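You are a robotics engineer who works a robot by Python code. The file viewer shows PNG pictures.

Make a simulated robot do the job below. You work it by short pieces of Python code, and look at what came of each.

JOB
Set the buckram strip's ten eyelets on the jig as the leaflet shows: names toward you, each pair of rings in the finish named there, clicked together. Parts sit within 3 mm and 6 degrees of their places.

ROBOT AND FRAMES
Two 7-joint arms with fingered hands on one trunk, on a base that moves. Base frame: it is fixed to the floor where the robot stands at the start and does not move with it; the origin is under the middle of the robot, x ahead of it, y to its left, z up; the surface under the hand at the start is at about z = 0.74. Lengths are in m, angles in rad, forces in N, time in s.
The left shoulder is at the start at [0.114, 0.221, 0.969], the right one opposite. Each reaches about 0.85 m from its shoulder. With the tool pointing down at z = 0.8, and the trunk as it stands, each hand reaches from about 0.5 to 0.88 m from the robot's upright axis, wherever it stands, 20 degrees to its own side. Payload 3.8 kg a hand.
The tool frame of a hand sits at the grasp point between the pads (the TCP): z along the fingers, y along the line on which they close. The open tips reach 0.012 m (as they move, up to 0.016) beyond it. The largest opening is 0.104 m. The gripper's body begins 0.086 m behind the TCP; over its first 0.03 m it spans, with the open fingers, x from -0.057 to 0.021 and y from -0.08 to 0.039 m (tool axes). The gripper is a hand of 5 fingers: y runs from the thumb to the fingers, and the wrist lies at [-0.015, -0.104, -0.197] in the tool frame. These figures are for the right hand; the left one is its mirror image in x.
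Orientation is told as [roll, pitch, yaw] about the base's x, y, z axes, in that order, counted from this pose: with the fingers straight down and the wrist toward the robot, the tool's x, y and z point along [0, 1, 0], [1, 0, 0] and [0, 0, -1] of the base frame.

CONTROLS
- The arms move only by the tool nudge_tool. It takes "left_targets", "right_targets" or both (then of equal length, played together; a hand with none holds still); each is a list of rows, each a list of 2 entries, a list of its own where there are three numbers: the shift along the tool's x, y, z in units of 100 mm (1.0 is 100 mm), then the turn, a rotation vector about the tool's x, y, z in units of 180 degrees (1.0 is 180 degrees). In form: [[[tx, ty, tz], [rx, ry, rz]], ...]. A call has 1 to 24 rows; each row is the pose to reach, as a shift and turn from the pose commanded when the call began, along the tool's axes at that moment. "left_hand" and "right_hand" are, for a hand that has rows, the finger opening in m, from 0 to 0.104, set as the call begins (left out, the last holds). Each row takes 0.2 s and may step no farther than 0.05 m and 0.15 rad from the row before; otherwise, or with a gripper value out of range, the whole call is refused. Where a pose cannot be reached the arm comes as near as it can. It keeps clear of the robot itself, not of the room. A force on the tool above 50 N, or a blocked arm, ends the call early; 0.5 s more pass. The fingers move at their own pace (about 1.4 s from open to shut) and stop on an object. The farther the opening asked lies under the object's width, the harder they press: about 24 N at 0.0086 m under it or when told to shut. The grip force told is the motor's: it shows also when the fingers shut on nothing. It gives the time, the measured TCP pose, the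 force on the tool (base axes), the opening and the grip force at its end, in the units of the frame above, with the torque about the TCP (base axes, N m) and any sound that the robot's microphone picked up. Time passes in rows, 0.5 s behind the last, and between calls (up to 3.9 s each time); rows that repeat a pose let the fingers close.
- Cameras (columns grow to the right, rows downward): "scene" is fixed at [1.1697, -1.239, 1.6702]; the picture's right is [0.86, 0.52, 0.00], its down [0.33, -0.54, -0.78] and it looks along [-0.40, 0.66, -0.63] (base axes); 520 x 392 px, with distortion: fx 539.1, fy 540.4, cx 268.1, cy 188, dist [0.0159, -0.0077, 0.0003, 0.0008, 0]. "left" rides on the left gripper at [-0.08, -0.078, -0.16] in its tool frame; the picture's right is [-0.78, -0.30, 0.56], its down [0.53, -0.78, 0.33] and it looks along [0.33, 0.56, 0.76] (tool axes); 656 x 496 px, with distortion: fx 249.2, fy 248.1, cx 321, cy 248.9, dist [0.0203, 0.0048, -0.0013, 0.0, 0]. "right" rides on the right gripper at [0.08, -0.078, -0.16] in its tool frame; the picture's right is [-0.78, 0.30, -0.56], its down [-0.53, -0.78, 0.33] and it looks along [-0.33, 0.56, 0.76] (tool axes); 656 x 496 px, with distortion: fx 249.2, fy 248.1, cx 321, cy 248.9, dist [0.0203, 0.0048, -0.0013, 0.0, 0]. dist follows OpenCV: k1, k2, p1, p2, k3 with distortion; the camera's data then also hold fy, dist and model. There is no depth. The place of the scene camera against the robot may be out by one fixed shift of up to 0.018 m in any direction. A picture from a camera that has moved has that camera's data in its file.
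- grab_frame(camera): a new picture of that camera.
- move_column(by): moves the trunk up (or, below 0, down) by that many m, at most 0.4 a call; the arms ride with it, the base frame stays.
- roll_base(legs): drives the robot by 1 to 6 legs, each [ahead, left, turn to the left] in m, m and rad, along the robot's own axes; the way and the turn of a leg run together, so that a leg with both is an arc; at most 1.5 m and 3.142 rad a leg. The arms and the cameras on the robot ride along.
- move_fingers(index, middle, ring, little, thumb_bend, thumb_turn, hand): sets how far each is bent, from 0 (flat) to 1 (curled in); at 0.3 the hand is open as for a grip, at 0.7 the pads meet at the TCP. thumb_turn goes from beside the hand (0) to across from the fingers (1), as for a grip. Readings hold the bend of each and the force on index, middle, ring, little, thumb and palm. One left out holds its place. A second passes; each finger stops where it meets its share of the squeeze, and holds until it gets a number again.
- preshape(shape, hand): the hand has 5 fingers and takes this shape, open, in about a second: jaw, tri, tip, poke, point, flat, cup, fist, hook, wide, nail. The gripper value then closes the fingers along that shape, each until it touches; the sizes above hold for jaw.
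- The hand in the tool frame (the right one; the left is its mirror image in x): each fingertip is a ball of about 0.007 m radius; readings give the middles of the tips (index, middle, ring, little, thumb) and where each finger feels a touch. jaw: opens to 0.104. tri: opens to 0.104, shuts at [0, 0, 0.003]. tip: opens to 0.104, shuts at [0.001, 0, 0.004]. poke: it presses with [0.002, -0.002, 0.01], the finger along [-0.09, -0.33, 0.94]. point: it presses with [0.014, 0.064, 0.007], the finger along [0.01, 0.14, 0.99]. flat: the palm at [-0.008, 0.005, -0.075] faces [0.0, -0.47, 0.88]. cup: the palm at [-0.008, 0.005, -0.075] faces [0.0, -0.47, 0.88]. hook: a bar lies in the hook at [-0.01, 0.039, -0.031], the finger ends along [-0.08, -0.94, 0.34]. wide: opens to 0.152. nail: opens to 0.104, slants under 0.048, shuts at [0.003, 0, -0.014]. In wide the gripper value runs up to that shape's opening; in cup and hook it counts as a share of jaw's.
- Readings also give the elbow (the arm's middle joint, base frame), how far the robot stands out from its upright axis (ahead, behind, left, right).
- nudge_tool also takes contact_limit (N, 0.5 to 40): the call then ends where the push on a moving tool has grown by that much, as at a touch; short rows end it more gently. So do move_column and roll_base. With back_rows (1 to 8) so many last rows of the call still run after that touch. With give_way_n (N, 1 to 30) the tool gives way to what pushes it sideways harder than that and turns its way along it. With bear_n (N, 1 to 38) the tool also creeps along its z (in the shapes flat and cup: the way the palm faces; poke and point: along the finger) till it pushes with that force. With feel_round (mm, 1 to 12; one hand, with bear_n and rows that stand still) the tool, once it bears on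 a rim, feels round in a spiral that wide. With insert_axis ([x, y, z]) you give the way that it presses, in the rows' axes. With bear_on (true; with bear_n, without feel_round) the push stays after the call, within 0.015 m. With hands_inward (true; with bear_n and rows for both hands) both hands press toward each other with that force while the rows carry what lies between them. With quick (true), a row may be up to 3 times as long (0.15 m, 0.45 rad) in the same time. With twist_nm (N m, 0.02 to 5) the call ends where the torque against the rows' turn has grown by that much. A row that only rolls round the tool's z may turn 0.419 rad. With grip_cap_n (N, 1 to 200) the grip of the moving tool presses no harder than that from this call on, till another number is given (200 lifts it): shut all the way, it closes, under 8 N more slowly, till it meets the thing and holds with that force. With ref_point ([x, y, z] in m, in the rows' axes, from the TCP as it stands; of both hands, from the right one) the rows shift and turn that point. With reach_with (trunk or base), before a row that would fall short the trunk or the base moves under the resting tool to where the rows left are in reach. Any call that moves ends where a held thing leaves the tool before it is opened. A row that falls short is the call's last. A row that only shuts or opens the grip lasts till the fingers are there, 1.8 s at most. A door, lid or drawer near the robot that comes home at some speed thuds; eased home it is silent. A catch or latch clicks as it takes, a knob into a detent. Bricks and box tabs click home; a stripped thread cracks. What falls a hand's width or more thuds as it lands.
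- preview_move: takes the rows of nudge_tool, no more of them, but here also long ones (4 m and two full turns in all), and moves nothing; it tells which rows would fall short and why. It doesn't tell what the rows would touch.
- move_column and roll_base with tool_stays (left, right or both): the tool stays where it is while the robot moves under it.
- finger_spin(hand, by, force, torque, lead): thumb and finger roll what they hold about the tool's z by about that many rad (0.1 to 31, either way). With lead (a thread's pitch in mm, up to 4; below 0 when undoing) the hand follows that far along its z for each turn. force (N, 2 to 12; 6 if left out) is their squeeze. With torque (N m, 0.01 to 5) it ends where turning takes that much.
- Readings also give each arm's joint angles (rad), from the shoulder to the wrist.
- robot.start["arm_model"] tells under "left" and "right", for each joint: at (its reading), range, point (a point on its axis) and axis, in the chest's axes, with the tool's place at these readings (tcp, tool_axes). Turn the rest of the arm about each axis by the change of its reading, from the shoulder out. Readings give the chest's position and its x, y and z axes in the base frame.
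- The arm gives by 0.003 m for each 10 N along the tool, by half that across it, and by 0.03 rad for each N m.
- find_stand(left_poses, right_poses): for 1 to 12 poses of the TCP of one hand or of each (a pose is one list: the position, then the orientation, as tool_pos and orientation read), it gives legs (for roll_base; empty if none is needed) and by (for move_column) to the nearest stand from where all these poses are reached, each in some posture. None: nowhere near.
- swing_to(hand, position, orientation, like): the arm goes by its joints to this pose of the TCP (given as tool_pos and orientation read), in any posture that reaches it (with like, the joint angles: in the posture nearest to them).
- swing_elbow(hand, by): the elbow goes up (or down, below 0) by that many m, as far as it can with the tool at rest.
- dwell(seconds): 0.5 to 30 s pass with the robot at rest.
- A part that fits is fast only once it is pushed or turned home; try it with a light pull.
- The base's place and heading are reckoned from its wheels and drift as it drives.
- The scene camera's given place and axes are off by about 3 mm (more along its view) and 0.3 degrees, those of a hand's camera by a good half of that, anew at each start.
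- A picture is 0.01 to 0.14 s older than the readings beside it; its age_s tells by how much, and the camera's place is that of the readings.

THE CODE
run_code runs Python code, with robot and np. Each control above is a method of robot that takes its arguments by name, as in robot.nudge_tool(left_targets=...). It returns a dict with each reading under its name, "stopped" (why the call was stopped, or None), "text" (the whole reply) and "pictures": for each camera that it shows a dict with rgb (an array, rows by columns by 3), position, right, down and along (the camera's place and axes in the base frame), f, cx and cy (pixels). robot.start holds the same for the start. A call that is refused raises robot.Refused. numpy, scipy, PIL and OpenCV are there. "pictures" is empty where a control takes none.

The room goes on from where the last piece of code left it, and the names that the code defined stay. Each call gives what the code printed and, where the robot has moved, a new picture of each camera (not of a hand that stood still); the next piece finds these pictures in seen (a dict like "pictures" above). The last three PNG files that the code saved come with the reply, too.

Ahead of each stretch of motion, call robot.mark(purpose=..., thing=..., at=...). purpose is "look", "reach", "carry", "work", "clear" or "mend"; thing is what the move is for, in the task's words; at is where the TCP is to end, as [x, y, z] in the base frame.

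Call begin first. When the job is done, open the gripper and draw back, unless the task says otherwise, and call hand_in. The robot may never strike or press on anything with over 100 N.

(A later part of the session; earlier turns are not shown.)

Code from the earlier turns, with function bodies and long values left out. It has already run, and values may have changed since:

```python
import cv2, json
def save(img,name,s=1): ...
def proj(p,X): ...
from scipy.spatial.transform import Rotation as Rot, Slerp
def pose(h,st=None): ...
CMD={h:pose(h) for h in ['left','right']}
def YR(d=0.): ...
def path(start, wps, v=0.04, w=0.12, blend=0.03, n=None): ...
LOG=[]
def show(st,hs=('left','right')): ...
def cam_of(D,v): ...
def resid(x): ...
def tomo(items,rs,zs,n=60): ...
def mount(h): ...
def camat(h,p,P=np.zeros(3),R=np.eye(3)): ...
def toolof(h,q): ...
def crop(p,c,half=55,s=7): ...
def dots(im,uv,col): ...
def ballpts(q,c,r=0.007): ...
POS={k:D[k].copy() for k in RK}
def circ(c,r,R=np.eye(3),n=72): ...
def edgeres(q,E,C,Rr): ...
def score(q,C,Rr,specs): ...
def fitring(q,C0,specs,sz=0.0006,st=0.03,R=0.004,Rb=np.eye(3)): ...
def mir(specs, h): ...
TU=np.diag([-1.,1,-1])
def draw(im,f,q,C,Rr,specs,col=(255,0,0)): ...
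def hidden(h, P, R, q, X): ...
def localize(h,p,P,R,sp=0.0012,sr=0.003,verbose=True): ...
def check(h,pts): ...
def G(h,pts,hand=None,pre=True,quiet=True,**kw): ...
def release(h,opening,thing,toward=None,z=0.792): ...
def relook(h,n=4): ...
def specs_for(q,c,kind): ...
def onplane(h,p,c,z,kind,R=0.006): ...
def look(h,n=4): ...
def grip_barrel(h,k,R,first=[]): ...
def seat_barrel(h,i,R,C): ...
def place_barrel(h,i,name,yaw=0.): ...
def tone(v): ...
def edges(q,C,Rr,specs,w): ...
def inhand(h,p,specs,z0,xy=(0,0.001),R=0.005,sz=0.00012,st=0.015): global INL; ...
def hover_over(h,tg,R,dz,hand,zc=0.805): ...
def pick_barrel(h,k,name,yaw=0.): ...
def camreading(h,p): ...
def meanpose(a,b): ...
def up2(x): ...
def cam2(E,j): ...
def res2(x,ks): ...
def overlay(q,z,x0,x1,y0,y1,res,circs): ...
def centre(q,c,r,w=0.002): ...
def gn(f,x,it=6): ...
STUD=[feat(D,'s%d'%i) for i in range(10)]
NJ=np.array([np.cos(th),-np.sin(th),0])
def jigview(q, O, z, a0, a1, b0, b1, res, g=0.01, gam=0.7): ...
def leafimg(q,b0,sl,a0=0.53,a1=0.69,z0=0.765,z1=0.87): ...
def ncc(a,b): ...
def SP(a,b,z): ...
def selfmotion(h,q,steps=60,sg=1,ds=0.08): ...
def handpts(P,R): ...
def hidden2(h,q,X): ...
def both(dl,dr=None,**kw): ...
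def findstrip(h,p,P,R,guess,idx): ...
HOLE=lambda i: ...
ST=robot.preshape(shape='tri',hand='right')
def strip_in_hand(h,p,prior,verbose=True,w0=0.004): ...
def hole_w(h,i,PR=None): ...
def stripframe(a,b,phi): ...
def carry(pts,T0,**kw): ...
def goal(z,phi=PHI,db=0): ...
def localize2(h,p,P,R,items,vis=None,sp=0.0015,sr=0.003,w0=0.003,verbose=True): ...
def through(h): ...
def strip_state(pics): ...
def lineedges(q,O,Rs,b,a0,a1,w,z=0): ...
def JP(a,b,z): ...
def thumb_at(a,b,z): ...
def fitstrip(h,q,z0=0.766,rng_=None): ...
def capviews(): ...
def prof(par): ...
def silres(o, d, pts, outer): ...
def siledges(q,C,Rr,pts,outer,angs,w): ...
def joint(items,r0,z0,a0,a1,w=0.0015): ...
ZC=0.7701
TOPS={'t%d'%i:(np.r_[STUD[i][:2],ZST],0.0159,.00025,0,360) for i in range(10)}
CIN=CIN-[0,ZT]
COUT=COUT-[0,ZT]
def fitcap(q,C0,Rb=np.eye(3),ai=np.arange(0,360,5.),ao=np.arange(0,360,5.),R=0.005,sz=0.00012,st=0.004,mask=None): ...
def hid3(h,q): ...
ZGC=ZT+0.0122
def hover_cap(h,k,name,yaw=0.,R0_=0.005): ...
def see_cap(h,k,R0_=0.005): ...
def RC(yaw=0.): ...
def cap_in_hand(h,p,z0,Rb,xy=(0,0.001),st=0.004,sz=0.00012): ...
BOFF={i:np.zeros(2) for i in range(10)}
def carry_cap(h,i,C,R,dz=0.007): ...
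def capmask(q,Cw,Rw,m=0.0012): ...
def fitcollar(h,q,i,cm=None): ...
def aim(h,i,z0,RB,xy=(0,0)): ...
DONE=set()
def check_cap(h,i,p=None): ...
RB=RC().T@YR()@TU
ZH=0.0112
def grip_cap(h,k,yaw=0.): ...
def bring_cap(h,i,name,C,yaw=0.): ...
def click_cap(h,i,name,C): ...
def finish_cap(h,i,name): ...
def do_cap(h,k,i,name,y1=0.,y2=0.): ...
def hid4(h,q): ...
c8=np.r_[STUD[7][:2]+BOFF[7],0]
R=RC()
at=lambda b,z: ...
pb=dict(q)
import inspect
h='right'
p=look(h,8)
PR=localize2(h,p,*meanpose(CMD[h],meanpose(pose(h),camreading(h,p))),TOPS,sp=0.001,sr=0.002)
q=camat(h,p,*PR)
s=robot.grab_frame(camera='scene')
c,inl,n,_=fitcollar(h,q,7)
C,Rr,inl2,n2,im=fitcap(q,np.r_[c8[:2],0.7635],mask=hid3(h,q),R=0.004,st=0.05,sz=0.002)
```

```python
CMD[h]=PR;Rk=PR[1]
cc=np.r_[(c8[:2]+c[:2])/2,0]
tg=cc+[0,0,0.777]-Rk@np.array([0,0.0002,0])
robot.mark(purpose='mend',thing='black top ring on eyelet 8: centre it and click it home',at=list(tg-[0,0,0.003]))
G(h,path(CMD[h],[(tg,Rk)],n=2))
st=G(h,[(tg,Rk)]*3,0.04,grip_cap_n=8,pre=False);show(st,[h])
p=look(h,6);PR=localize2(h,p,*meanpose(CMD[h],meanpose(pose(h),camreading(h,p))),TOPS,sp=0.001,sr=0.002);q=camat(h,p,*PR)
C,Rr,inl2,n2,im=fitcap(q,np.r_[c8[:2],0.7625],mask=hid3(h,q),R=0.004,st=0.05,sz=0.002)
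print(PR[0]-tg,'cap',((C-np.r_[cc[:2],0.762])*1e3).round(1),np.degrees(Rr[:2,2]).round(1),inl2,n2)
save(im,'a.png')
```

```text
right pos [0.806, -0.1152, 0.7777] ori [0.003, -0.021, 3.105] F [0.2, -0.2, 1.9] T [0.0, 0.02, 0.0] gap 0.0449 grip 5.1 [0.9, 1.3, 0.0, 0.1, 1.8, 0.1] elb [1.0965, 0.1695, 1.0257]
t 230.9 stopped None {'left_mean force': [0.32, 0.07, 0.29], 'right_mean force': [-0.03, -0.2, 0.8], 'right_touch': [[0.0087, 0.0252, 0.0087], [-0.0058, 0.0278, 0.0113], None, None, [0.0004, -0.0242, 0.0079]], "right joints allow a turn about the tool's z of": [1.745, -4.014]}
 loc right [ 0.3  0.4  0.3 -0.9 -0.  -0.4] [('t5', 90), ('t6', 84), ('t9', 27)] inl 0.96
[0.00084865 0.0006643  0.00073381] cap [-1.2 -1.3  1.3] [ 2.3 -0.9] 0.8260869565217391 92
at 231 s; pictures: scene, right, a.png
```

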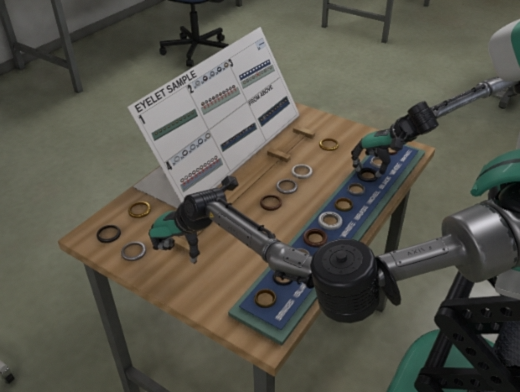

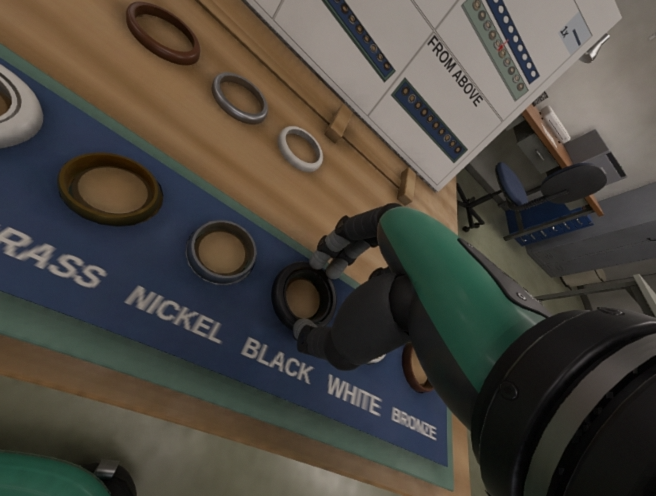

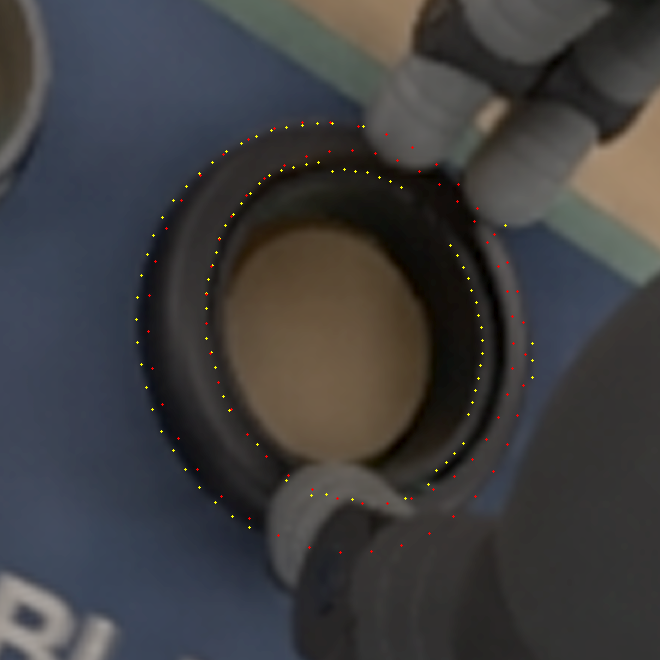

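```python
robot.mark(purpose='work',thing='click the black top ring onto eyelet 8',at=list(tg-[0,0,0.003]))
st=G(h,[(tg-[0,0,dz],Rk) for dz in(0.001,0.002,0.003,0.004)],contact_limit=7,pre=False)
if not st['stopped']:show(st,[h])
p=look(h,6);PR=localize2(h,p,*meanpose(pose(h),camreading(h,p)),TOPS,sp=0.001,sr=0.003);q=camat(h,p,*PR)
C,Rr,inl2,n2,im=fitcap(q,np.r_[c8[:2],0.7625],mask=hid3(h,q),R=0.004,st=0.05,sz=0.002)
print(PR[0]-tg,'cap',((C-np.r_[cc[:2],0.762])*1e3).round(1),np.degrees(Rr[:2,2]).round(1),inl2,n2)
save(im,'a.png')
```

```text
! {'heard': 'snap'}
right pos [0.8066, -0.1145, 0.7769] ori [0.001, -0.023, 3.105] F [0.8, 1.9, 6.8] T [-0.02, -0.01, -0.02] gap 0.0445 grip 5.2 [1.2, 2.6, 0.0, 0.1, 5.4, 0.0] elb [1.0959, 0.168, 1.0216]
t 232.1 stopped None {'right_touch': [[0.0083, 0.0256, 0.0078], [-0.0049, 0.0281, 0.0115], None, None, [0.0001, -0.025, 0.0073]], "right joints allow a turn about the tool's z of": [1.745, -4.014], 'heard': 'snap'}
 loc right [-0.8  0.3 -0.5 -0.9 -0.   0.1] [('t5', 90), ('t6', 82), ('t9', 18)] inl 0.98
[ 0.00077074  0.00047158 -0.00065065] cap [-0.3 -1.6  2.1] [ 1.8 -1.7] 0.7872340425531915 94
at 232 s; pictures: scene, a.png
```

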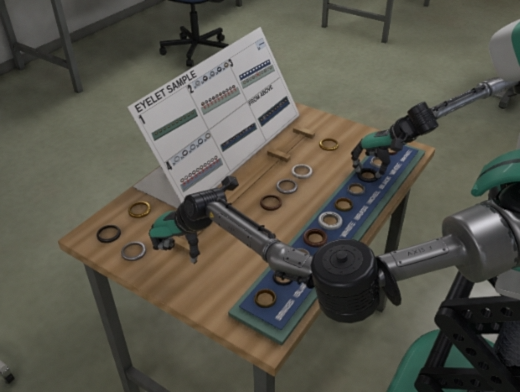

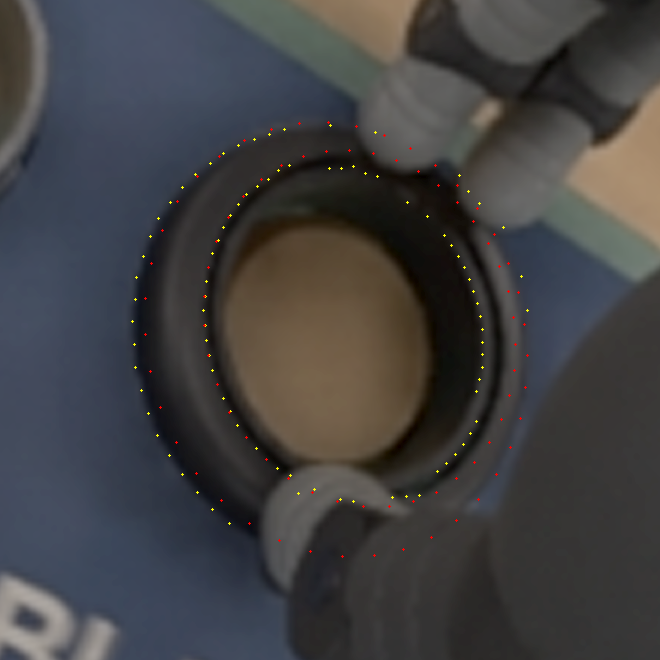

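```python
DONE.add(7);CMD[h]=PR
robot.mark(purpose='clear',thing='black top ring',at=list(np.r_[PR[0][:2],0.80]))
P,R=CMD[h]
G(h,[(P+[0,0,0.001],R),(P+[0,0,0.005],R),(P+[0,0,0.016],R),(np.r_[P[:2],0.80],R)],0.066,pre=False)
a,b=check_cap(h,7);save(np.hstack([cv2.resize(a,(660,660)),b]),'a.png')
for l in LOG[-45:]:
    st=l[1]
    for hh in l[0]:
        if st.get(hh+'_touch') and st[hh+'_finger_gap']>0.04:print(st['time'],hh,st[hh+'_tool_pos'],st[hh+'_orientation'][:2],st[hh+'_ft_force'][2],st[hh+'_finger_gap'],st[hh+'_finger forces'],[t for t in st[hh+'_touch'] if t],[st[hh+'_fingertips'][j] for j in(0,1,4)])
```

```text
loc right [-0.2 -0.1 -1.5  0.2 -0.   0.3] [('t5', 90), ('t6', 87), ('t9', 56)] inl 0.98
 eyelet 8 collar off [-1. -0.] 0.95 80 | cap off collar [ 0.3 -0.1] => above seat -0.5 tilt [-0.4  0.2] 0.87 83
142.7 left [0.5251, -0.5223, 0.7614] [-0.003, 0.0] 3.6 0.0977 [6.8, 4.5, 1.0, 0.0, 12.2, 0.0] [[-0.006, 0.0518, 0.0034], [0.0097, 0.0519, 0.0041], [0.0274, 0.0522, 0.0034], [0.0001, -0.0535, 0.003]] [[-0.0055, 0.057, 0.0028], [0.0113, 0.0565, 0.0037], [-0.0002, -0.0591, 0.0022]]
142.7 right [0.5445, -0.05, 0.7632] [0.006, 0.0] 3.4 0.1004 [8.7, 2.9, 0.7, 0.0, 11.0, 0.0] [[0.0047, 0.0526, 0.0045], [-0.0106, 0.0515, 0.0053], [-0.0281, 0.0519, 0.0056], [0.0, -0.054, 0.0052]] [[0.0058, 0.0562, 0.0028], [-0.0105, 0.0586, 0.0045], [0.0002, -0.0577, 0.0017]]
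159.9 left [0.5647, -0.539, 0.7608] [0.0, 0.001] 0.0 0.0422 [3.3, 3.2, 0.1, 0.1, 6.2, 0.0] [[-0.0121, 0.0238, 0.0046], [0.0109, 0.0232, 0.0035], [-0.0001, -0.0225, 0.0026]] [[-0.0095, 0.0281, 0.0043], [0.0079, 0.0283, 0.0034], [-0.0006, -0.028, 0.0035]]
159.9 right [0.5884, 0.0354, 0.7599] [-0.003, -0.004] -0.2 0.0421 [4.0, 3.4, 0.0, 0.1, 6.3, 0.0] [[0.0122, 0.0246, 0.0043], [-0.0118, 0.0239, 0.0039], [-0.0003, -0.0241, 0.0034]] [[0.0089, 0.0283, 0.003], [-0.0095, 0.028, 0.0038], [-0.0006, -0.0284, 0.0032]]
161.1 left [0.5658, -0.5404, 0.7769] [0.0, 0.001] -0.9 0.0418 [3.4, 3.3, 0.0, 0.1, 6.1, 0.0] [[-0.0118, 0.0246, 0.0039], [0.0113, 0.0249, 0.0046], [-0.0005, -0.0242, 0.0031]] [[-0.0095, 0.0281, 0.0043], [0.0079, 0.0283, 0.0034], [-0.0006, -0.028, 0.0035]]
161.1 right [0.5884, 0.0356, 0.7795] [-0.003, -0.004] -0.7 0.0428 [4.0, 3.3, 0.1, 0.0, 6.5, 0.1] [[0.0132, 0.0238, 0.0039], [-0.0115, 0.0243, 0.0039], [0.0001, -0.0241, 0.0027]] [[0.0089, 0.0283, 0.003], [-0.008, 0.0282, 0.0044], [-0.0006, -0.0284, 0.0032]]
164.3 left [0.8341, -0.5467, 0.8008] [0.0, 0.315] -0.1 0.0423 [5.5, 3.7, 0.1, 0.0, 7.1, 0.1] [[-0.0121, 0.025, 0.0038], [0.0106, 0.0231, 0.003], [0.0001, -0.0232, 0.0026]] [[-0.0078, 0.028, 0.0036], [0.0088, 0.0284, 0.0028], [-0.0006, -0.028, 0.0035]]
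164.3 right [0.8518, 0.0266, 0.8008] [-0.001, 0.31] -0.4 0.0428 [5.2, 2.9, 0.0, 0.1, 6.3, 0.0] [[0.0122, 0.0241, 0.0037], [-0.0109, 0.0234, 0.0044], [-0.0004, -0.0231, 0.0035]] [[0.0075, 0.028, 0.0038], [-0.008, 0.0282, 0.0044], [-0.0006, -0.0284, 0.0032]]
165.2 left [0.831, -0.5493, 0.7962] [-0.002, 0.315] -0.9 0.0423 [4.4, 4.4, 0.0, 0.0, 6.9, 0.0] [[-0.0118, 0.0247, 0.0044], [0.0107, 0.0239, 0.003], [0.0002, -0.0234, 0.0027]] [[-0.0078, 0.028, 0.0036], [0.0088, 0.0284, 0.0028], [-0.0006, -0.028, 0.0035]]
165.2 right [0.853, 0.0259, 0.7961] [-0.001, 0.311] -0.7 0.0428 [4.8, 3.2, 0.0, 0.0, 6.2, 0.0] [[0.0107, 0.0239, 0.0044], [-0.0114, 0.0241, 0.0028], [-0.0005, -0.0233, 0.0035]] [[0.0075, 0.028, 0.0038], [-0.008, 0.0282, 0.0044], [-0.0006, -0.0284, 0.0032]]
166.5 left [0.8316, -0.5492, 0.7893] [-0.002, 0.315] -1.1 0.0423 [4.4, 4.4, 0.1, 0.0, 6.9, 0.0] [[-0.0119, 0.0239, 0.0038], [0.0111, 0.0232, 0.003], [0.0, -0.0225, 0.0031]] [[-0.0078, 0.028, 0.0036], [0.0088, 0.0284, 0.0028], [-0.0006, -0.028, 0.0035]]
166.5 right [0.8536, 0.0263, 0.7882] [-0.001, 0.311] -0.4 0.0428 [6.3, 3.1, 0.0, 0.0, 6.7, 0.0] [[0.0119, 0.025, 0.0045], [-0.0114, 0.024, 0.0048], [0.0007, -0.0221, 0.0035]] [[0.0075, 0.028, 0.0038], [-0.008, 0.0282, 0.0044], [-0.0006, -0.0284, 0.0032]]
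175.9 left [0.7218, -0.6178, 0.7903] [0.002, -0.26] 0.9 0.081 [0.1, 0.0, 0.0, 0.0, 0.3, 0.0] [[0.0002, -0.0478, 0.01]] [[-0.0089, 0.0461, 0.0037], [0.0083, 0.0465, 0.003], [-0.0001, -0.0489, 0.0029]]
180.2 left [0.6133, -0.644, 0.7521] [-0.004, -0.001] 1.7 0.0664 [0.1, 1.5, 0.0, 0.1, 0.0, 0.0] [[0.0124, 0.0404, 0.0116]] [[-0.0094, 0.0401, 0.0042], [0.0092, 0.0393, 0.0046], [0.0004, -0.0408, 0.0033]]
181.6 left [0.6148, -0.6455, 0.7522] [0.0, -0.023] 3.4 0.0482 [2.1, 2.1, 0.1, 0.1, 6.4, 0.1] [[-0.0081, 0.0246, 0.0066], [0.0079, 0.0253, 0.0059], [-0.0015, -0.0335, 0.0085]] [[-0.0096, 0.0292, 0.0039], [0.0092, 0.0298, 0.0033], [0.0001, -0.0349, 0.003]]
182.8 left [0.6147, -0.6445, 0.7588] [0.0, -0.023] -1.2 0.0478 [2.3, 2.0, 0.0, 0.0, 4.0, 0.0] [[-0.0084, 0.0248, 0.0067], [0.0065, 0.0252, 0.0067], [0.001, -0.0295, 0.0063]] [[-0.0096, 0.0292, 0.0039], [0.0092, 0.0298, 0.0033], [0.0001, -0.0349, 0.003]]
186.6 left [0.7926, -0.4037, 0.7882] [0.0, -0.023] -0.4 0.0472 [1.9, 2.2, 0.0, 0.1, 4.0, 0.1] [[-0.0083, 0.0239, 0.0058], [0.0072, 0.0254, 0.0055], [0.0006, -0.0291, 0.0057]] [[-0.0096, 0.0292, 0.0039], [0.0092, 0.0298, 0.0033], [0.0001, -0.0349, 0.003]]
192.2 left [0.7936, -0.4024, 0.7732] [0.001, -0.023] 0.9 0.0663 [0.0, 0.0, 0.1, 0.1, 0.7, 0.2] [[-0.0031, -0.0475, 0.0113]] [[-0.0077, 0.04, 0.0038], [0.009, 0.0399, 0.0036], [-0.0001, -0.0419, 0.0032]]
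193.7 left [0.7937, -0.4023, 0.7735] [-0.001, -0.021] 1.8 0.0512 [3.1, 4.4, 0.1, 0.0, 8.1, 0.0] [[-0.013, 0.0331, 0.0115], [0.0031, 0.032, 0.0132], [0.0003, -0.0308, 0.006]] [[-0.0091, 0.0326, 0.0042], [0.0071, 0.0335, 0.0036], [-0.0001, -0.0336, 0.0027]]
194.7 left [0.7929, -0.4021, 0.7726] [0.001, -0.021] -0.3 0.0507 [2.9, 4.3, 0.0, 0.1, 6.4, 0.0] [[-0.013, 0.0332, 0.0118], [0.0043, 0.0324, 0.0123], [0.0006, -0.0293, 0.0049]] [[-0.0091, 0.0326, 0.0042], [0.0071, 0.0335, 0.0036], [-0.0001, -0.0336, 0.0027]]
205.0 left [0.6225, -0.4102, 0.7522] [0.001, -0.019] 2.1 0.067 [0.0, 0.0, 0.0, 0.0, 2.1, 0.0] [[-0.0028, -0.0477, 0.0111]] [[-0.009, 0.04, 0.0043], [0.0078, 0.0401, 0.0038], [0.0004, -0.0418, 0.003]]
206.6 left [0.6224, -0.4103, 0.7526] [0.001, -0.021] 2.2 0.048 [2.4, 2.4, 0.1, 0.0, 5.7, 0.0] [[-0.0084, 0.0253, 0.0056], [0.0071, 0.0251, 0.0065], [-0.002, -0.0308, 0.0062]] [[-0.0087, 0.03, 0.0034], [0.0091, 0.0296, 0.0046], [0.0003, -0.0343, 0.0025]]
209.7 left [0.7975, -0.333, 0.789] [0.001, -0.021] -0.2 0.0478 [2.3, 1.7, 0.0, 0.1, 3.9, 0.0] [[-0.0076, 0.025, 0.0061], [0.0073, 0.0259, 0.0063], [-0.001, -0.0294, 0.0063]] [[-0.0087, 0.03, 0.0034], [0.0091, 0.0296, 0.0046], [0.0003, -0.0343, 0.0025]]
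212.1 left [0.7972, -0.3341, 0.7742] [0.001, -0.021] 1.3 0.0476 [2.7, 1.8, 0.0, 0.0, 4.5, 0.1] [[-0.0081, 0.0246, 0.0056], [0.0072, 0.0242, 0.0061], [-0.001, -0.0292, 0.0053]] [[-0.0087, 0.03, 0.0034], [0.0089, 0.0288, 0.003], [0.0003, -0.0343, 0.0025]]
220.5 right [0.6355, -0.0925, 0.7521] [0.001, -0.02] 0.6 0.0639 [0.0, 0.0, 0.1, 0.0, 1.5, 0.0] [[0.0035, -0.0465, 0.0113]] [[0.0094, 0.0391, 0.0044], [-0.0076, 0.0401, 0.0039], [0.0002, -0.0407, 0.0032]]
222.1 right [0.6359, -0.0933, 0.7529] [0.001, -0.02] 2.6 0.0487 [2.9, 1.3, 0.0, 0.1, 5.2, 0.1] [[0.009, 0.0268, 0.0061], [-0.0064, 0.0287, 0.0063], [0.002, -0.0277, 0.0067]] [[0.0089, 0.0325, 0.0039], [-0.0078, 0.0314, 0.0041], [0.0002, -0.0322, 0.0026]]
228.8 right [0.8175, -0.1158, 0.7754] [0.001, -0.023] -0.2 0.0648 [1.1, 0.6, 0.0, 0.0, 0.0, 0.0] [[0.0081, 0.0359, 0.0056], [-0.0074, 0.0352, 0.0058]] [[0.0082, 0.0411, 0.0043], [-0.0088, 0.0415, 0.0046], [-0.0001, -0.0414, 0.0033]]
230.9 right [0.806, -0.1152, 0.7777] [0.003, -0.021] 1.9 0.0449 [0.9, 1.3, 0.0, 0.1, 1.8, 0.1] [[0.0087, 0.0252, 0.0087], [-0.0058, 0.0278, 0.0113], [0.0004, -0.0242, 0.0079]] [[0.009, 0.0295, 0.0027], [-0.0083, 0.0303, 0.004], [-0.0001, -0.0271, 0.0021]]
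232.1 right [0.8066, -0.1145, 0.7769] [0.001, -0.023] 6.8 0.0445 [1.2, 2.6, 0.0, 0.1, 5.4, 0.0] [[0.0083, 0.0256, 0.0078], [-0.0049, 0.0281, 0.0115], [0.0001, -0.025, 0.0073]] [[0.009, 0.0295, 0.0027], [-0.0083, 0.0303, 0.004], [-0.0001, -0.0271, 0.0021]]
at 233 s; pictures: scene, right, a.png
```

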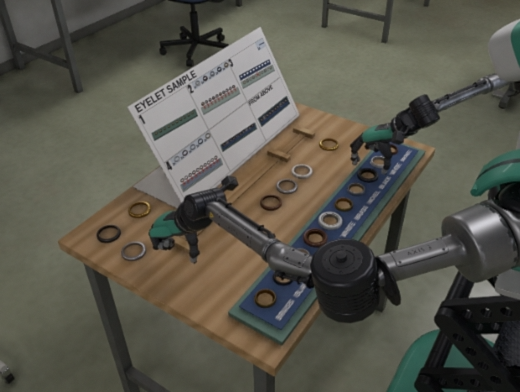

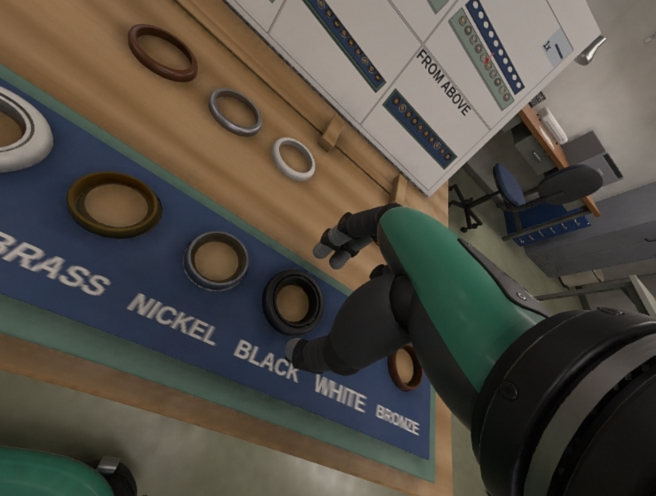

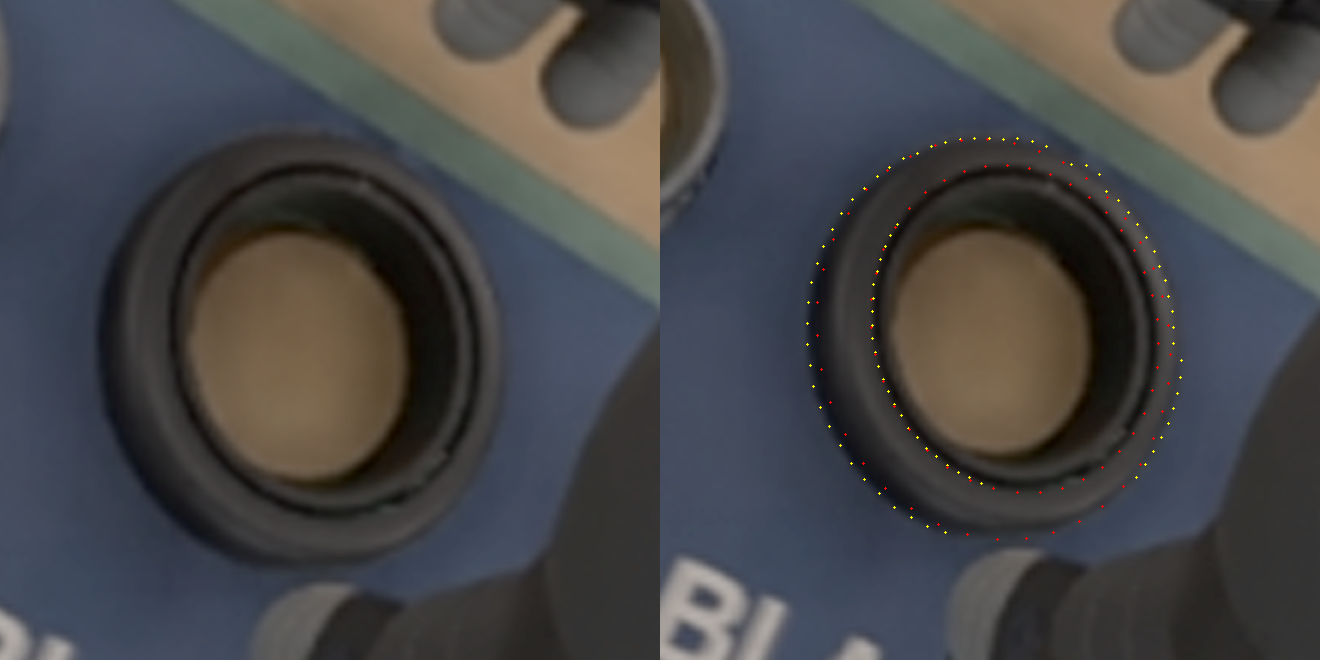

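```python
def RC(yaw=0.): return YR(yaw)@Rot.from_rotvec([-np.radians(0.6),0,0]).as_matrix()
print('RB old',RB.round(4));RB=RC().T@YR()@TU;print('RB new',RB.round(4))
def grip_cap(h,k,yaw=0.):
    R=RC(yaw);tg=np.r_[POS[k],ZGC-0.0026]-R@np.array([0,-0.0006,0])
    st=G(h,[(tg+[0,0,dz],R) for dz in(0.021,0.010,0.004,0.001,0,0)]);fz=st[h+'_ft_force'][2];ff=st[h+'_finger forces']
    print(k,'down',st[h+'_tool_pos'],st[h+'_orientation'],st[h+'_ft_force'],ff)
    if fz>9:raise RuntimeError('force at grasp')
    low=float(np.clip((4.0-(ff[0]+ff[1]+ff[4]))*0.0004,0,0.0014))
    st=G(h,[(tg-[0,0,low],R)]*4,0.04,grip_cap_n=7,pre=False);ff=st[h+'_finger forces']
    print(' shut',round(low*1e3,1),st[h+'_tool_pos'],st[h+'_finger_gap'],st[h+'_finger_force'],ff,st[h+'_mean force'],st.get(h+'_touch'),[st[h+'_fingertips'][j] for j in(0,1,4)])
    p=look(h,5);C,Rr,inl,im=cap_in_hand(h,p,ZH-0.0003,RB)
    if not(0.045<st[h+'_finger_gap']<0.054 and min(ff[0],ff[1],ff[4])>0.8 and inl>0.6):save(im,'a.png');raise RuntimeError('odd grip')
    return C
im=hover_cap('right','cW2','white',0.1)
C=grip_cap('right','cW2',0.1)
save(im,'a.png')
```

```text
RB old [[-1.      0.      0.    ]
 [-0.      0.9997  0.0227]
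 [-0.      0.0227 -0.9997]]
RB new [[-1.     -0.      0.    ]
 [-0.      0.9999  0.0105]
 [-0.      0.0105 -0.9999]]
cW2 seen [0.5 0.4] inl 0.97 120
cW2 down [0.6288, -0.1708, 0.7519] [-0.001, -0.014, -3.074] [-0.6, -0.1, 4.4] [0.0, 0.0, 0.0, 0.1, 4.5, 0.1]
 shut 0.0 [0.6291, -0.1711, 0.752] 0.0483 4.7 [2.0, 1.7, 0.0, 0.0, 7.5, 0.0] [1.03, 0.23, 4.57] [[0.0073, 0.0243, 0.006], [-0.0071, 0.0241, 0.0065], None, None, [0.002, -0.0352, 0.0084]] [[0.0086, 0.0286, 0.0036], [-0.009, 0.029, 0.0037], [0.0012, -0.0361, 0.0033]]
 cap in hand [-0.5 -2.3 10.9] tilt [-0. -0.] inl 0.97 96
at 238 s; pictures: scene, right, a.png
```

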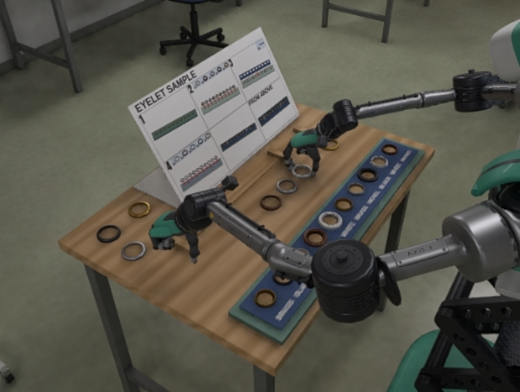

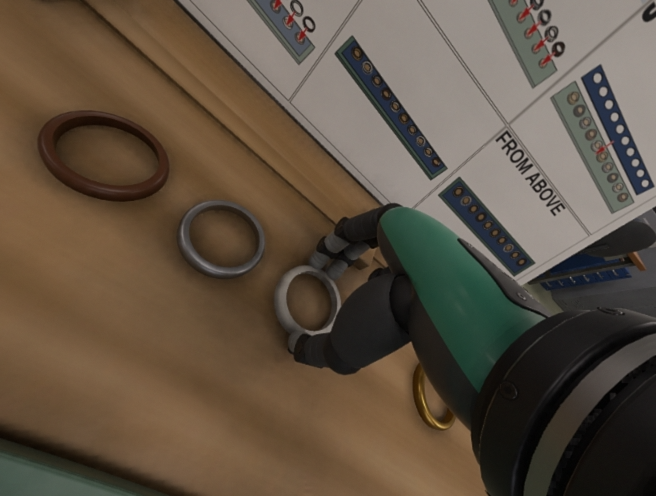

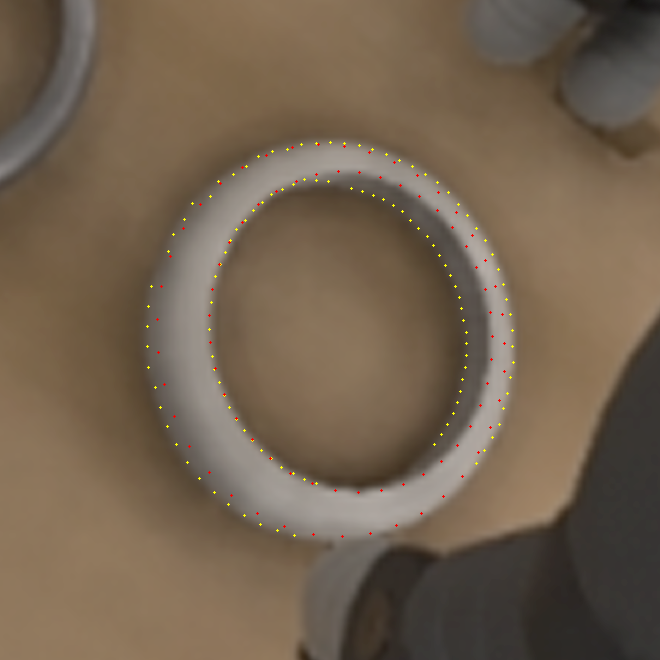

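```python
ZH=0.0110
bring_cap('right',8,'white',C,0.)
print(ST['right_touch'])
click_cap('right',8,'white',C)
im=finish_cap('right',8,'white');save(im,'a.png')
```

```text
carried 0.0469 [2.2, 2.2, 0.1, 0.0, 4.2, 0.1]
[[0.0078, 0.0243, 0.0063], [-0.0073, 0.0239, 0.0061], None, None, [-0.0007, -0.03, 0.0062]]
 cap in hand [-0.3 -2.1 11. ] tilt [0.2 0. ] inl 0.92 102
 loc right [-0.8 -0.2 -0.9  0.9 -0.1  0.8] [('t6', 88), ('t7', 90)] inl 0.93
  collar 7 [-0.4 -0. ] 0.96 84
 collar 9 [-0.1  0.3] before [0. 0.] inl 1.00 39
 cap - collar [-1.8 -0.5  5.3] cap tilt [0.2 0.1]
right pos [0.8063, -0.0444, 0.7737] ori [-0.002, -0.017, 3.112] F [0.0, 0.3, -0.2] T [0.01, -0.03, 0.01] gap 0.0472 grip 5.2 [2.5, 2.0, 0.0, 0.0, 4.5, 0.0] elb [1.1353, 0.1909, 1.0572]
t 243.4 stopped None {'right_touch': [[0.0086, 0.0239, 0.0065], [-0.0069, 0.0242, 0.0065], None, None, [0.0009, -0.0297, 0.0044]], "right joints allow a turn about the tool's z of": [1.92, -3.84]}
Traceback (most recent call last):
  File "code94", line 4, in <module>
    click_cap('right',8,'white',C)
    ~~~~~~~~~^^^^^^^^^^^^^^^^^^^^^
  File "code82", line 30, in click_cap
    q=camat(h,p);save(np.hstack([im,crop(q,proj(q,C),55,7)[0]]),'a.png');raise RuntimeError('no snap')
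                                                                         ^^^^^^^^^^^^^^^^^^^^^^^^^^^^^
RuntimeError: no snap
at 243 s; pictures: scene, right, a.png
```

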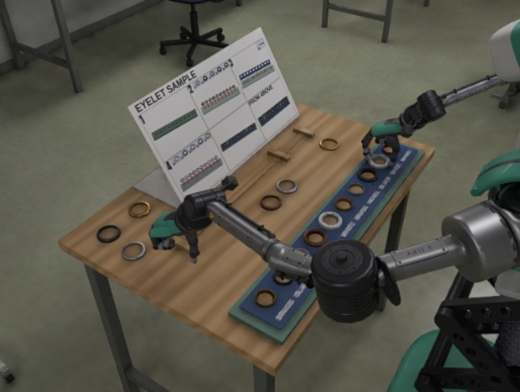

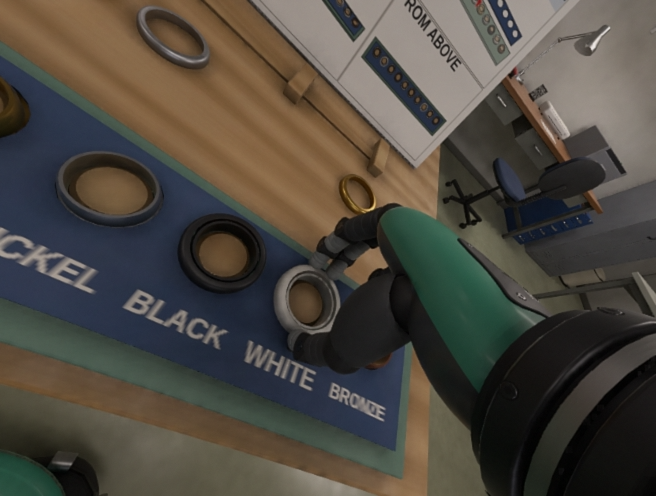

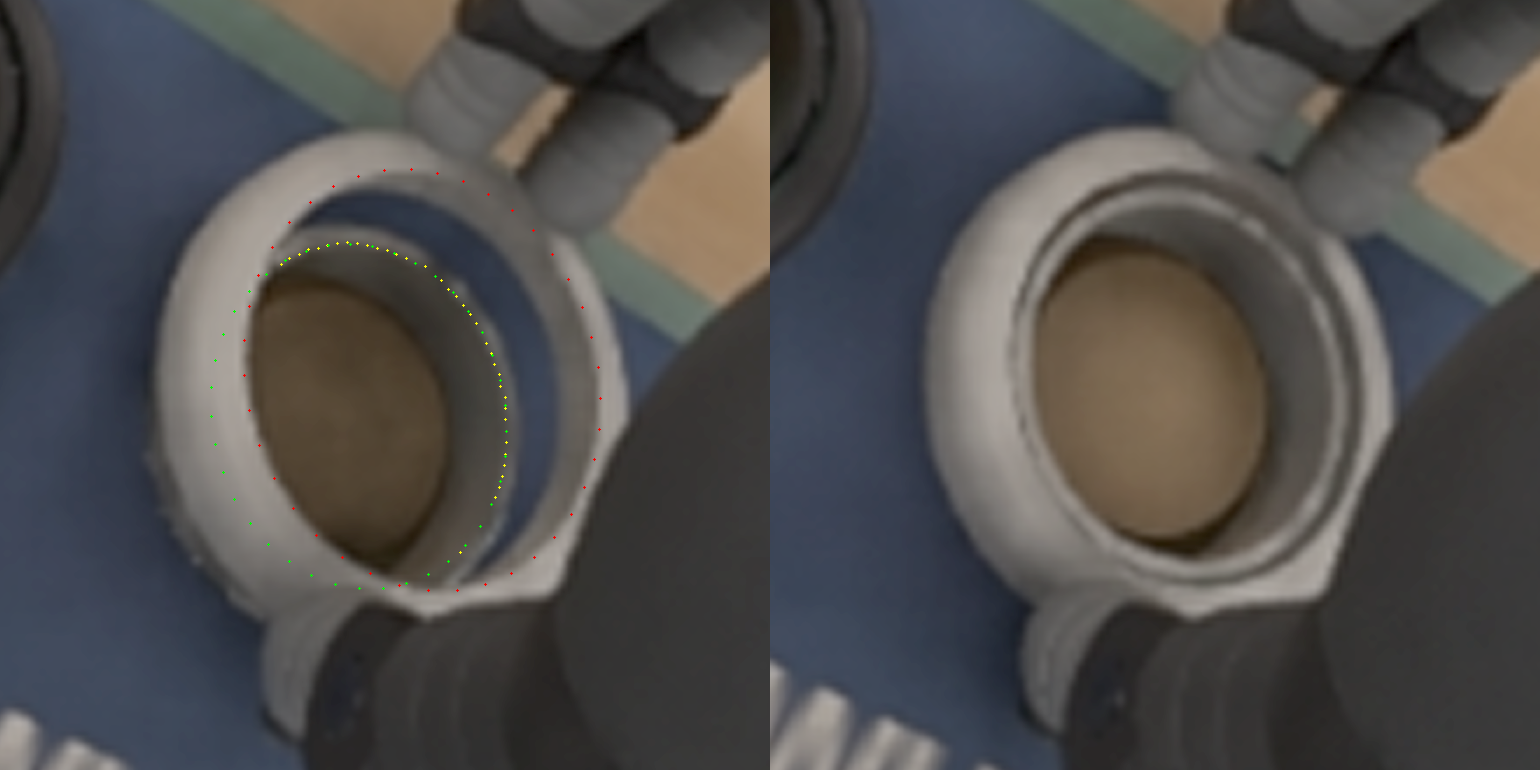

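```python
h='right';print(CMD[h][0],LOG[-1][0][h][0])
P,R=LOG[-1][0][h];CMD[h]=(P,R)
st=G(h,[(P-[0,0,dz],R) for dz in(0.001,0.002,0.003,0.004)],contact_limit=5,pre=False)
if not st['stopped']:show(st,[h])
p=look(h,4);CMD[h]=localize2(h,p,*meanpose(pose(h),camreading(h,p)),TOPS,sp=0.001,sr=0.003)
q=camat(h,p);save(crop(q,proj(q,C),55,7)[0],'a.png');print(CMD[h][0])
```

```text
[ 0.80422826 -0.04357754  0.77410914] [ 0.80525914 -0.04409573  0.77322249]
right pos [0.8038, -0.0434, 0.7732] ori [-0.002, -0.017, 3.112] F [0.6, 0.0, 1.2] T [0.01, 0.01, 0.01] gap 0.0441 grip 6.3 [2.7, 2.5, 0.1, 0.1, 4.4, 0.0] elb [1.1391, 0.1913, 1.0565]
t 244.9 stopped stopped in row 4 (right hand): the force on the tool changed by as much as was asked; the commanded pose now lies on the row's line, as far along as the tool got {'right_touch': [[0.0074, 0.0226, 0.0059], [-0.0053, 0.0253, 0.0073], None, None, [0.0002, -0.0303, 0.0046]], "right joints allow a turn about the tool's z of": [1.92, -3.84], 'heard': 'snap', 'stopped in row 4 (right hand)': "the force on the tool changed by as much as was asked; the commanded pose now lies on the row's line, as far along as the tool got"}
  ! {'heard': 'snap'}
 loc right [ 0.8 -0.5  0.  -0.7 -0.5  0.6] [('t6', 86), ('t7', 90)] inl 0.94
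[ 0.80403702 -0.04421229  0.77283482]
at 245 s; pictures: scene, right, a.png
```

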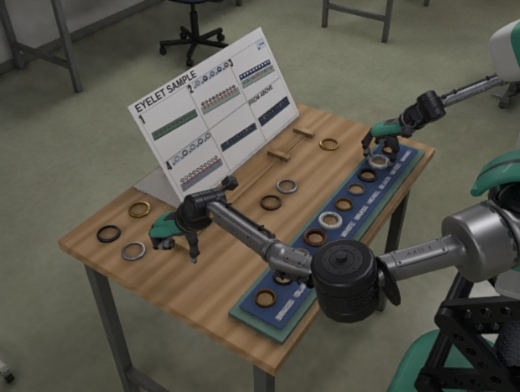

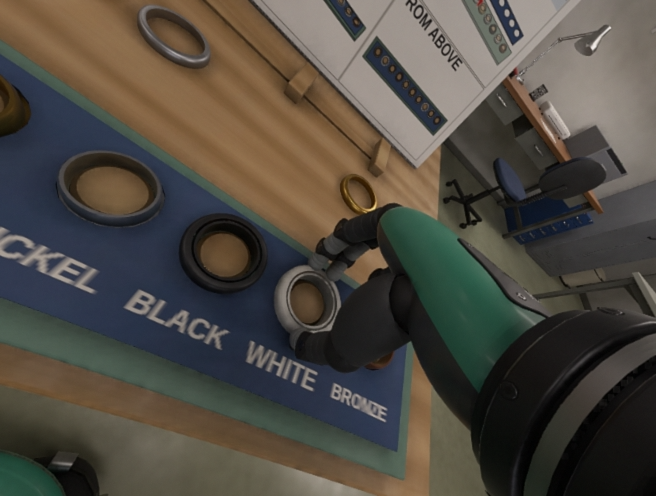

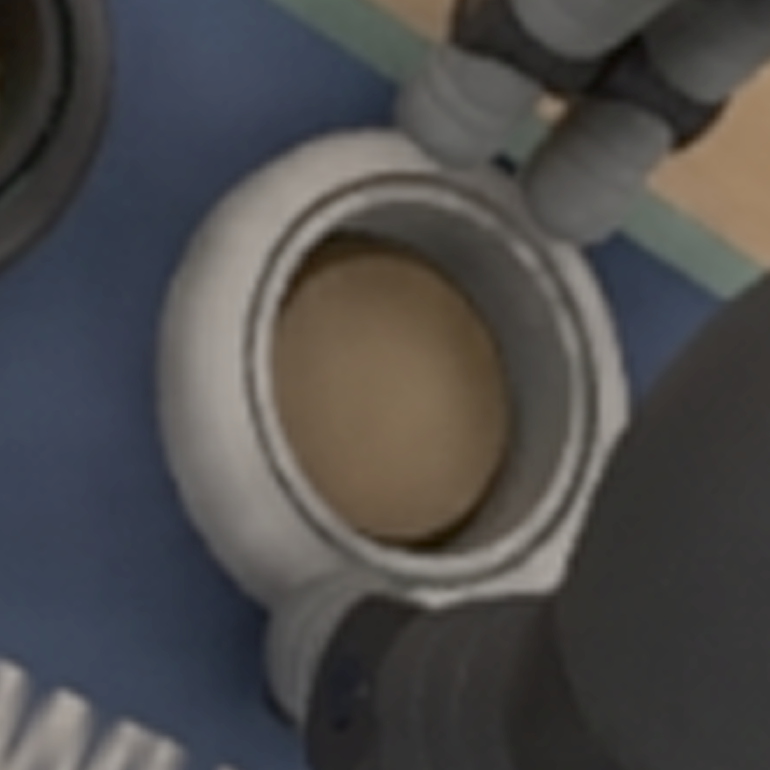

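```python
DONE.add(8)
def release(h,opening,thing,toward=None,z=0.792):
    P,R=CMD[h];e=np.r_[P[:2],z]
    robot.mark(purpose='clear',thing=thing,at=list(e))
    G(h,[(P+[0,0,0.0004],R),(P+[0,0,0.0012],R),(P+[0,0,0.006],R),((P+e)/2+[0,0,.003],R),(e,R)],opening,pre=False)
def click_cap(h,i,name,C):
    PR,C,c,inl,im=aim(h,i,ZH,RB,C[:2])
    if inl<0.6 or np.linalg.norm((PR[0]+PR[1]@C-c)[:2])>0.005:save(im,'a.png');raise RuntimeError('aim unsure')
    CMD[h]=PR;Rk=PR[1];base=np.r_[c[:2],0]-Rk@C
    robot.mark(purpose='work',thing='click the %s top ring onto eyelet %d'%(name,i+1),at=list(base+[0,0,0.762]))
    st=G(h,[(base+[0,0,z],Rk) for z in(0.773,0.7712,0.7692,0.767,0.765,0.7633,0.762,0.7608,0.7596,0.7584)],contact_limit=4.5)
    if not st['stopped']:show(st,[h])
    p=look(h,4);CMD[h]=localize2(h,p,*meanpose(pose(h),camreading(h,p)),TOPS,sp=0.001,sr=0.003,verbose=False)
    if 'snap' not in str(st.get('heard')):
        q=camat(h,p);save(np.hstack([im,crop(q,proj(q,C),55,7)[0]]),'a.png');raise RuntimeError('no snap')
    DONE.add(i)
im0=finish_cap('right',8,'white')
def RC(yaw=0.): return YR(yaw)@Rot.from_rotvec([-np.radians(0.3),0,0]).as_matrix()
RB=RC().T@YR()@TU
im=hover_cap('right','cBr2','brass',0.)
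C=grip_cap('right','cBr2',0.)
save(np.hstack([cv2.resize(im0,(660,660)),im]),'a.png')
```

```text
loc right [-0.5  0.2 -0.3  0.2 -0.   0.1] [('t6', 83), ('t7', 90)] inl 0.97
 eyelet 9 collar off [-0.8  0.3] 1.00 76 | cap off collar [-0. -0.] => above seat -0.0 tilt [ 0.2 -0.2] 1.00 81
cBr2 seen [ 0.5 -0.2] inl 0.85 105
cBr2 down [0.6333, -0.0128, 0.7528] [0.0, -0.009, 3.101] [1.5, 0.2, 2.4] [0.1, 2.9, 0.0, 0.1, 0.0, 0.1]
 shut 0.4 [0.6351, -0.0125, 0.7524] 0.0485 4.7 [3.5, 2.0, 0.1, 0.0, 4.4, 0.0] [0.36, -0.55, 2.82] [[0.0087, 0.0271, 0.0085], [-0.0072, 0.0249, 0.0053], None, None, [0.0002, -0.0305, 0.0058]] [[0.0095, 0.0302, 0.0041], [-0.008, 0.0308, 0.0038], [0.0001, -0.0356, 0.0024]]
 cap in hand [-0.1 -1.3 10.7] tilt [0. 0.] inl 0.85 97
at 252 s; pictures: scene, right, a.png
```

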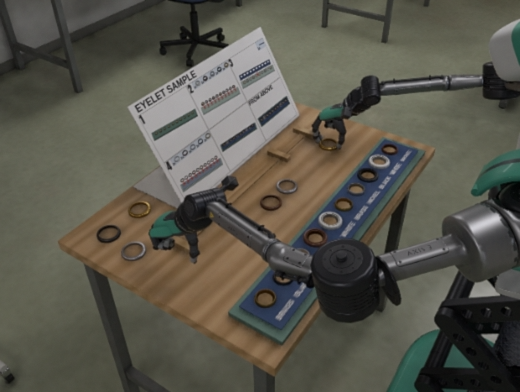

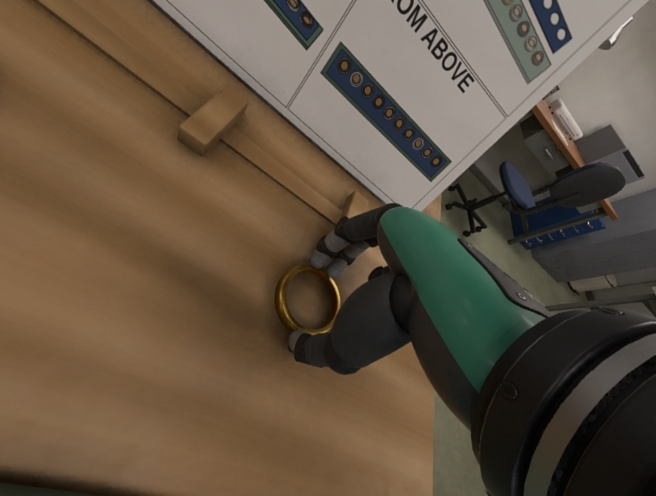

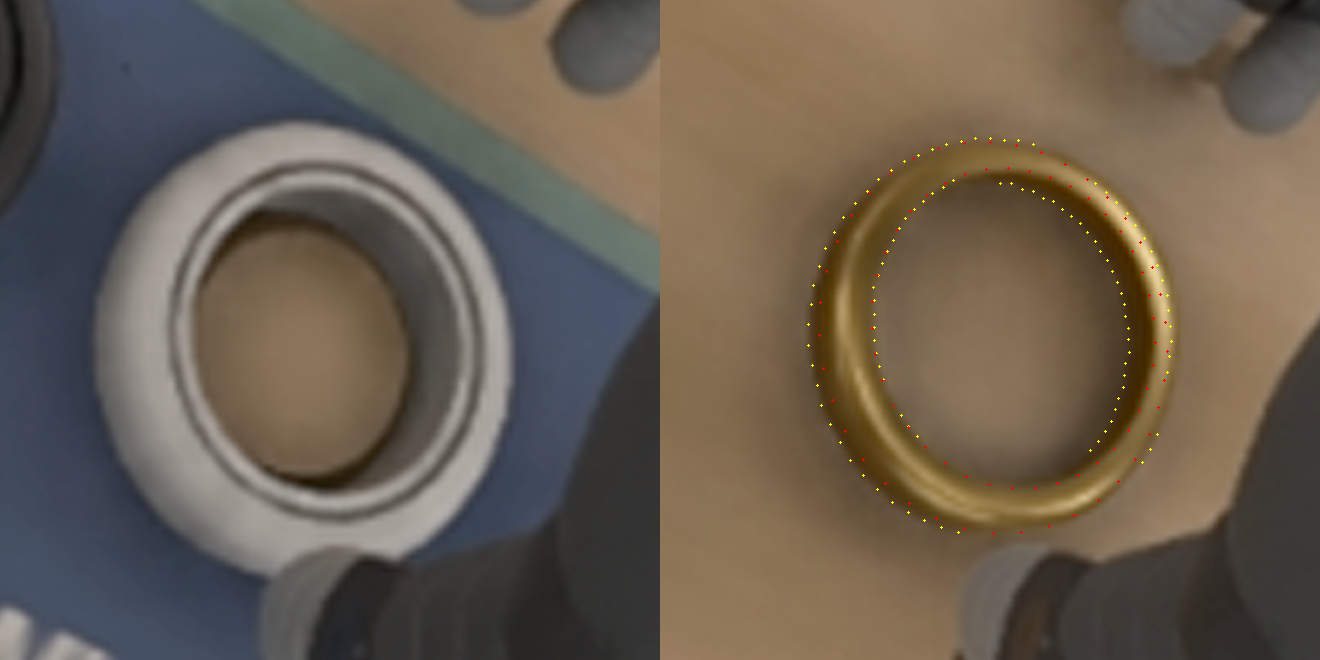

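```python
bring_cap('right',5,'brass',C,0.)
print(ST['right_touch'])
click_cap('right',5,'brass',C)
im=finish_cap('right',5,'brass');save(im,'a.png')
```

```text
carried 0.0484 [2.4, 1.9, 0.1, 0.0, 4.2, 0.1]
[[0.007, 0.0253, 0.0062], [-0.0074, 0.0249, 0.0058], None, None, [0.0016, -0.029, 0.006]]
 cap in hand [ 0.1 -1.3 11. ] tilt [-0.4 -0.3] inl 0.82 88
 loc right [-1.6 -0.1 -0.3 -0.9  0.2 -1.3] [('t3', 90), ('t4', 90), ('t7', 50)] inl 0.96
 collar 6 [0.8 0.1] before [0.7 0. ] inl 0.94 31
 cap - collar [-2.8 -1.   6.6] cap tilt [ 0.3 -0.3]
right pos [0.7997, -0.2588, 0.7748] ori [0.001, -0.005, 3.103] F [-0.7, -0.7, 1.5] T [-0.03, 0.07, -0.02] gap 0.0456 grip 4.6 [2.6, 2.2, 0.0, 0.0, 3.6, 0.1] elb [1.0084, 0.0635, 0.9574]
t 258.4 stopped stopped in row 10 (right hand): the force on the tool changed by as much as was asked; the commanded pose now lies on the row's line, as far along as the tool got {'right_touch': [[0.0076, 0.0257, 0.0062], [-0.0062, 0.0237, 0.0062], None, None, [0.0006, -0.0284, 0.0054]], "right joints allow a turn about the tool's z of": [0.698, -4.189], 'heard': 'snap', 'stopped in row 10 (right hand)': "the force on the tool changed by as much as was asked; the commanded pose now lies on the row's line, as far along as the tool got"}
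  ! {'heard': 'snap'}
 loc right [-0.3  0.8 -0.9 -1.2 -0.1 -0.8] [('t3', 90), ('t4', 90), ('t7', 61), ('t8', 13)] inl 0.93
 eyelet 6 collar off [ 0.9 -0. ] 1.00 72 | cap off collar [ 0.5 -0.2] => above seat -0.9 tilt [-0.1  0.4] 0.77 69
at 261 s; pictures: scene, right, a.png
```

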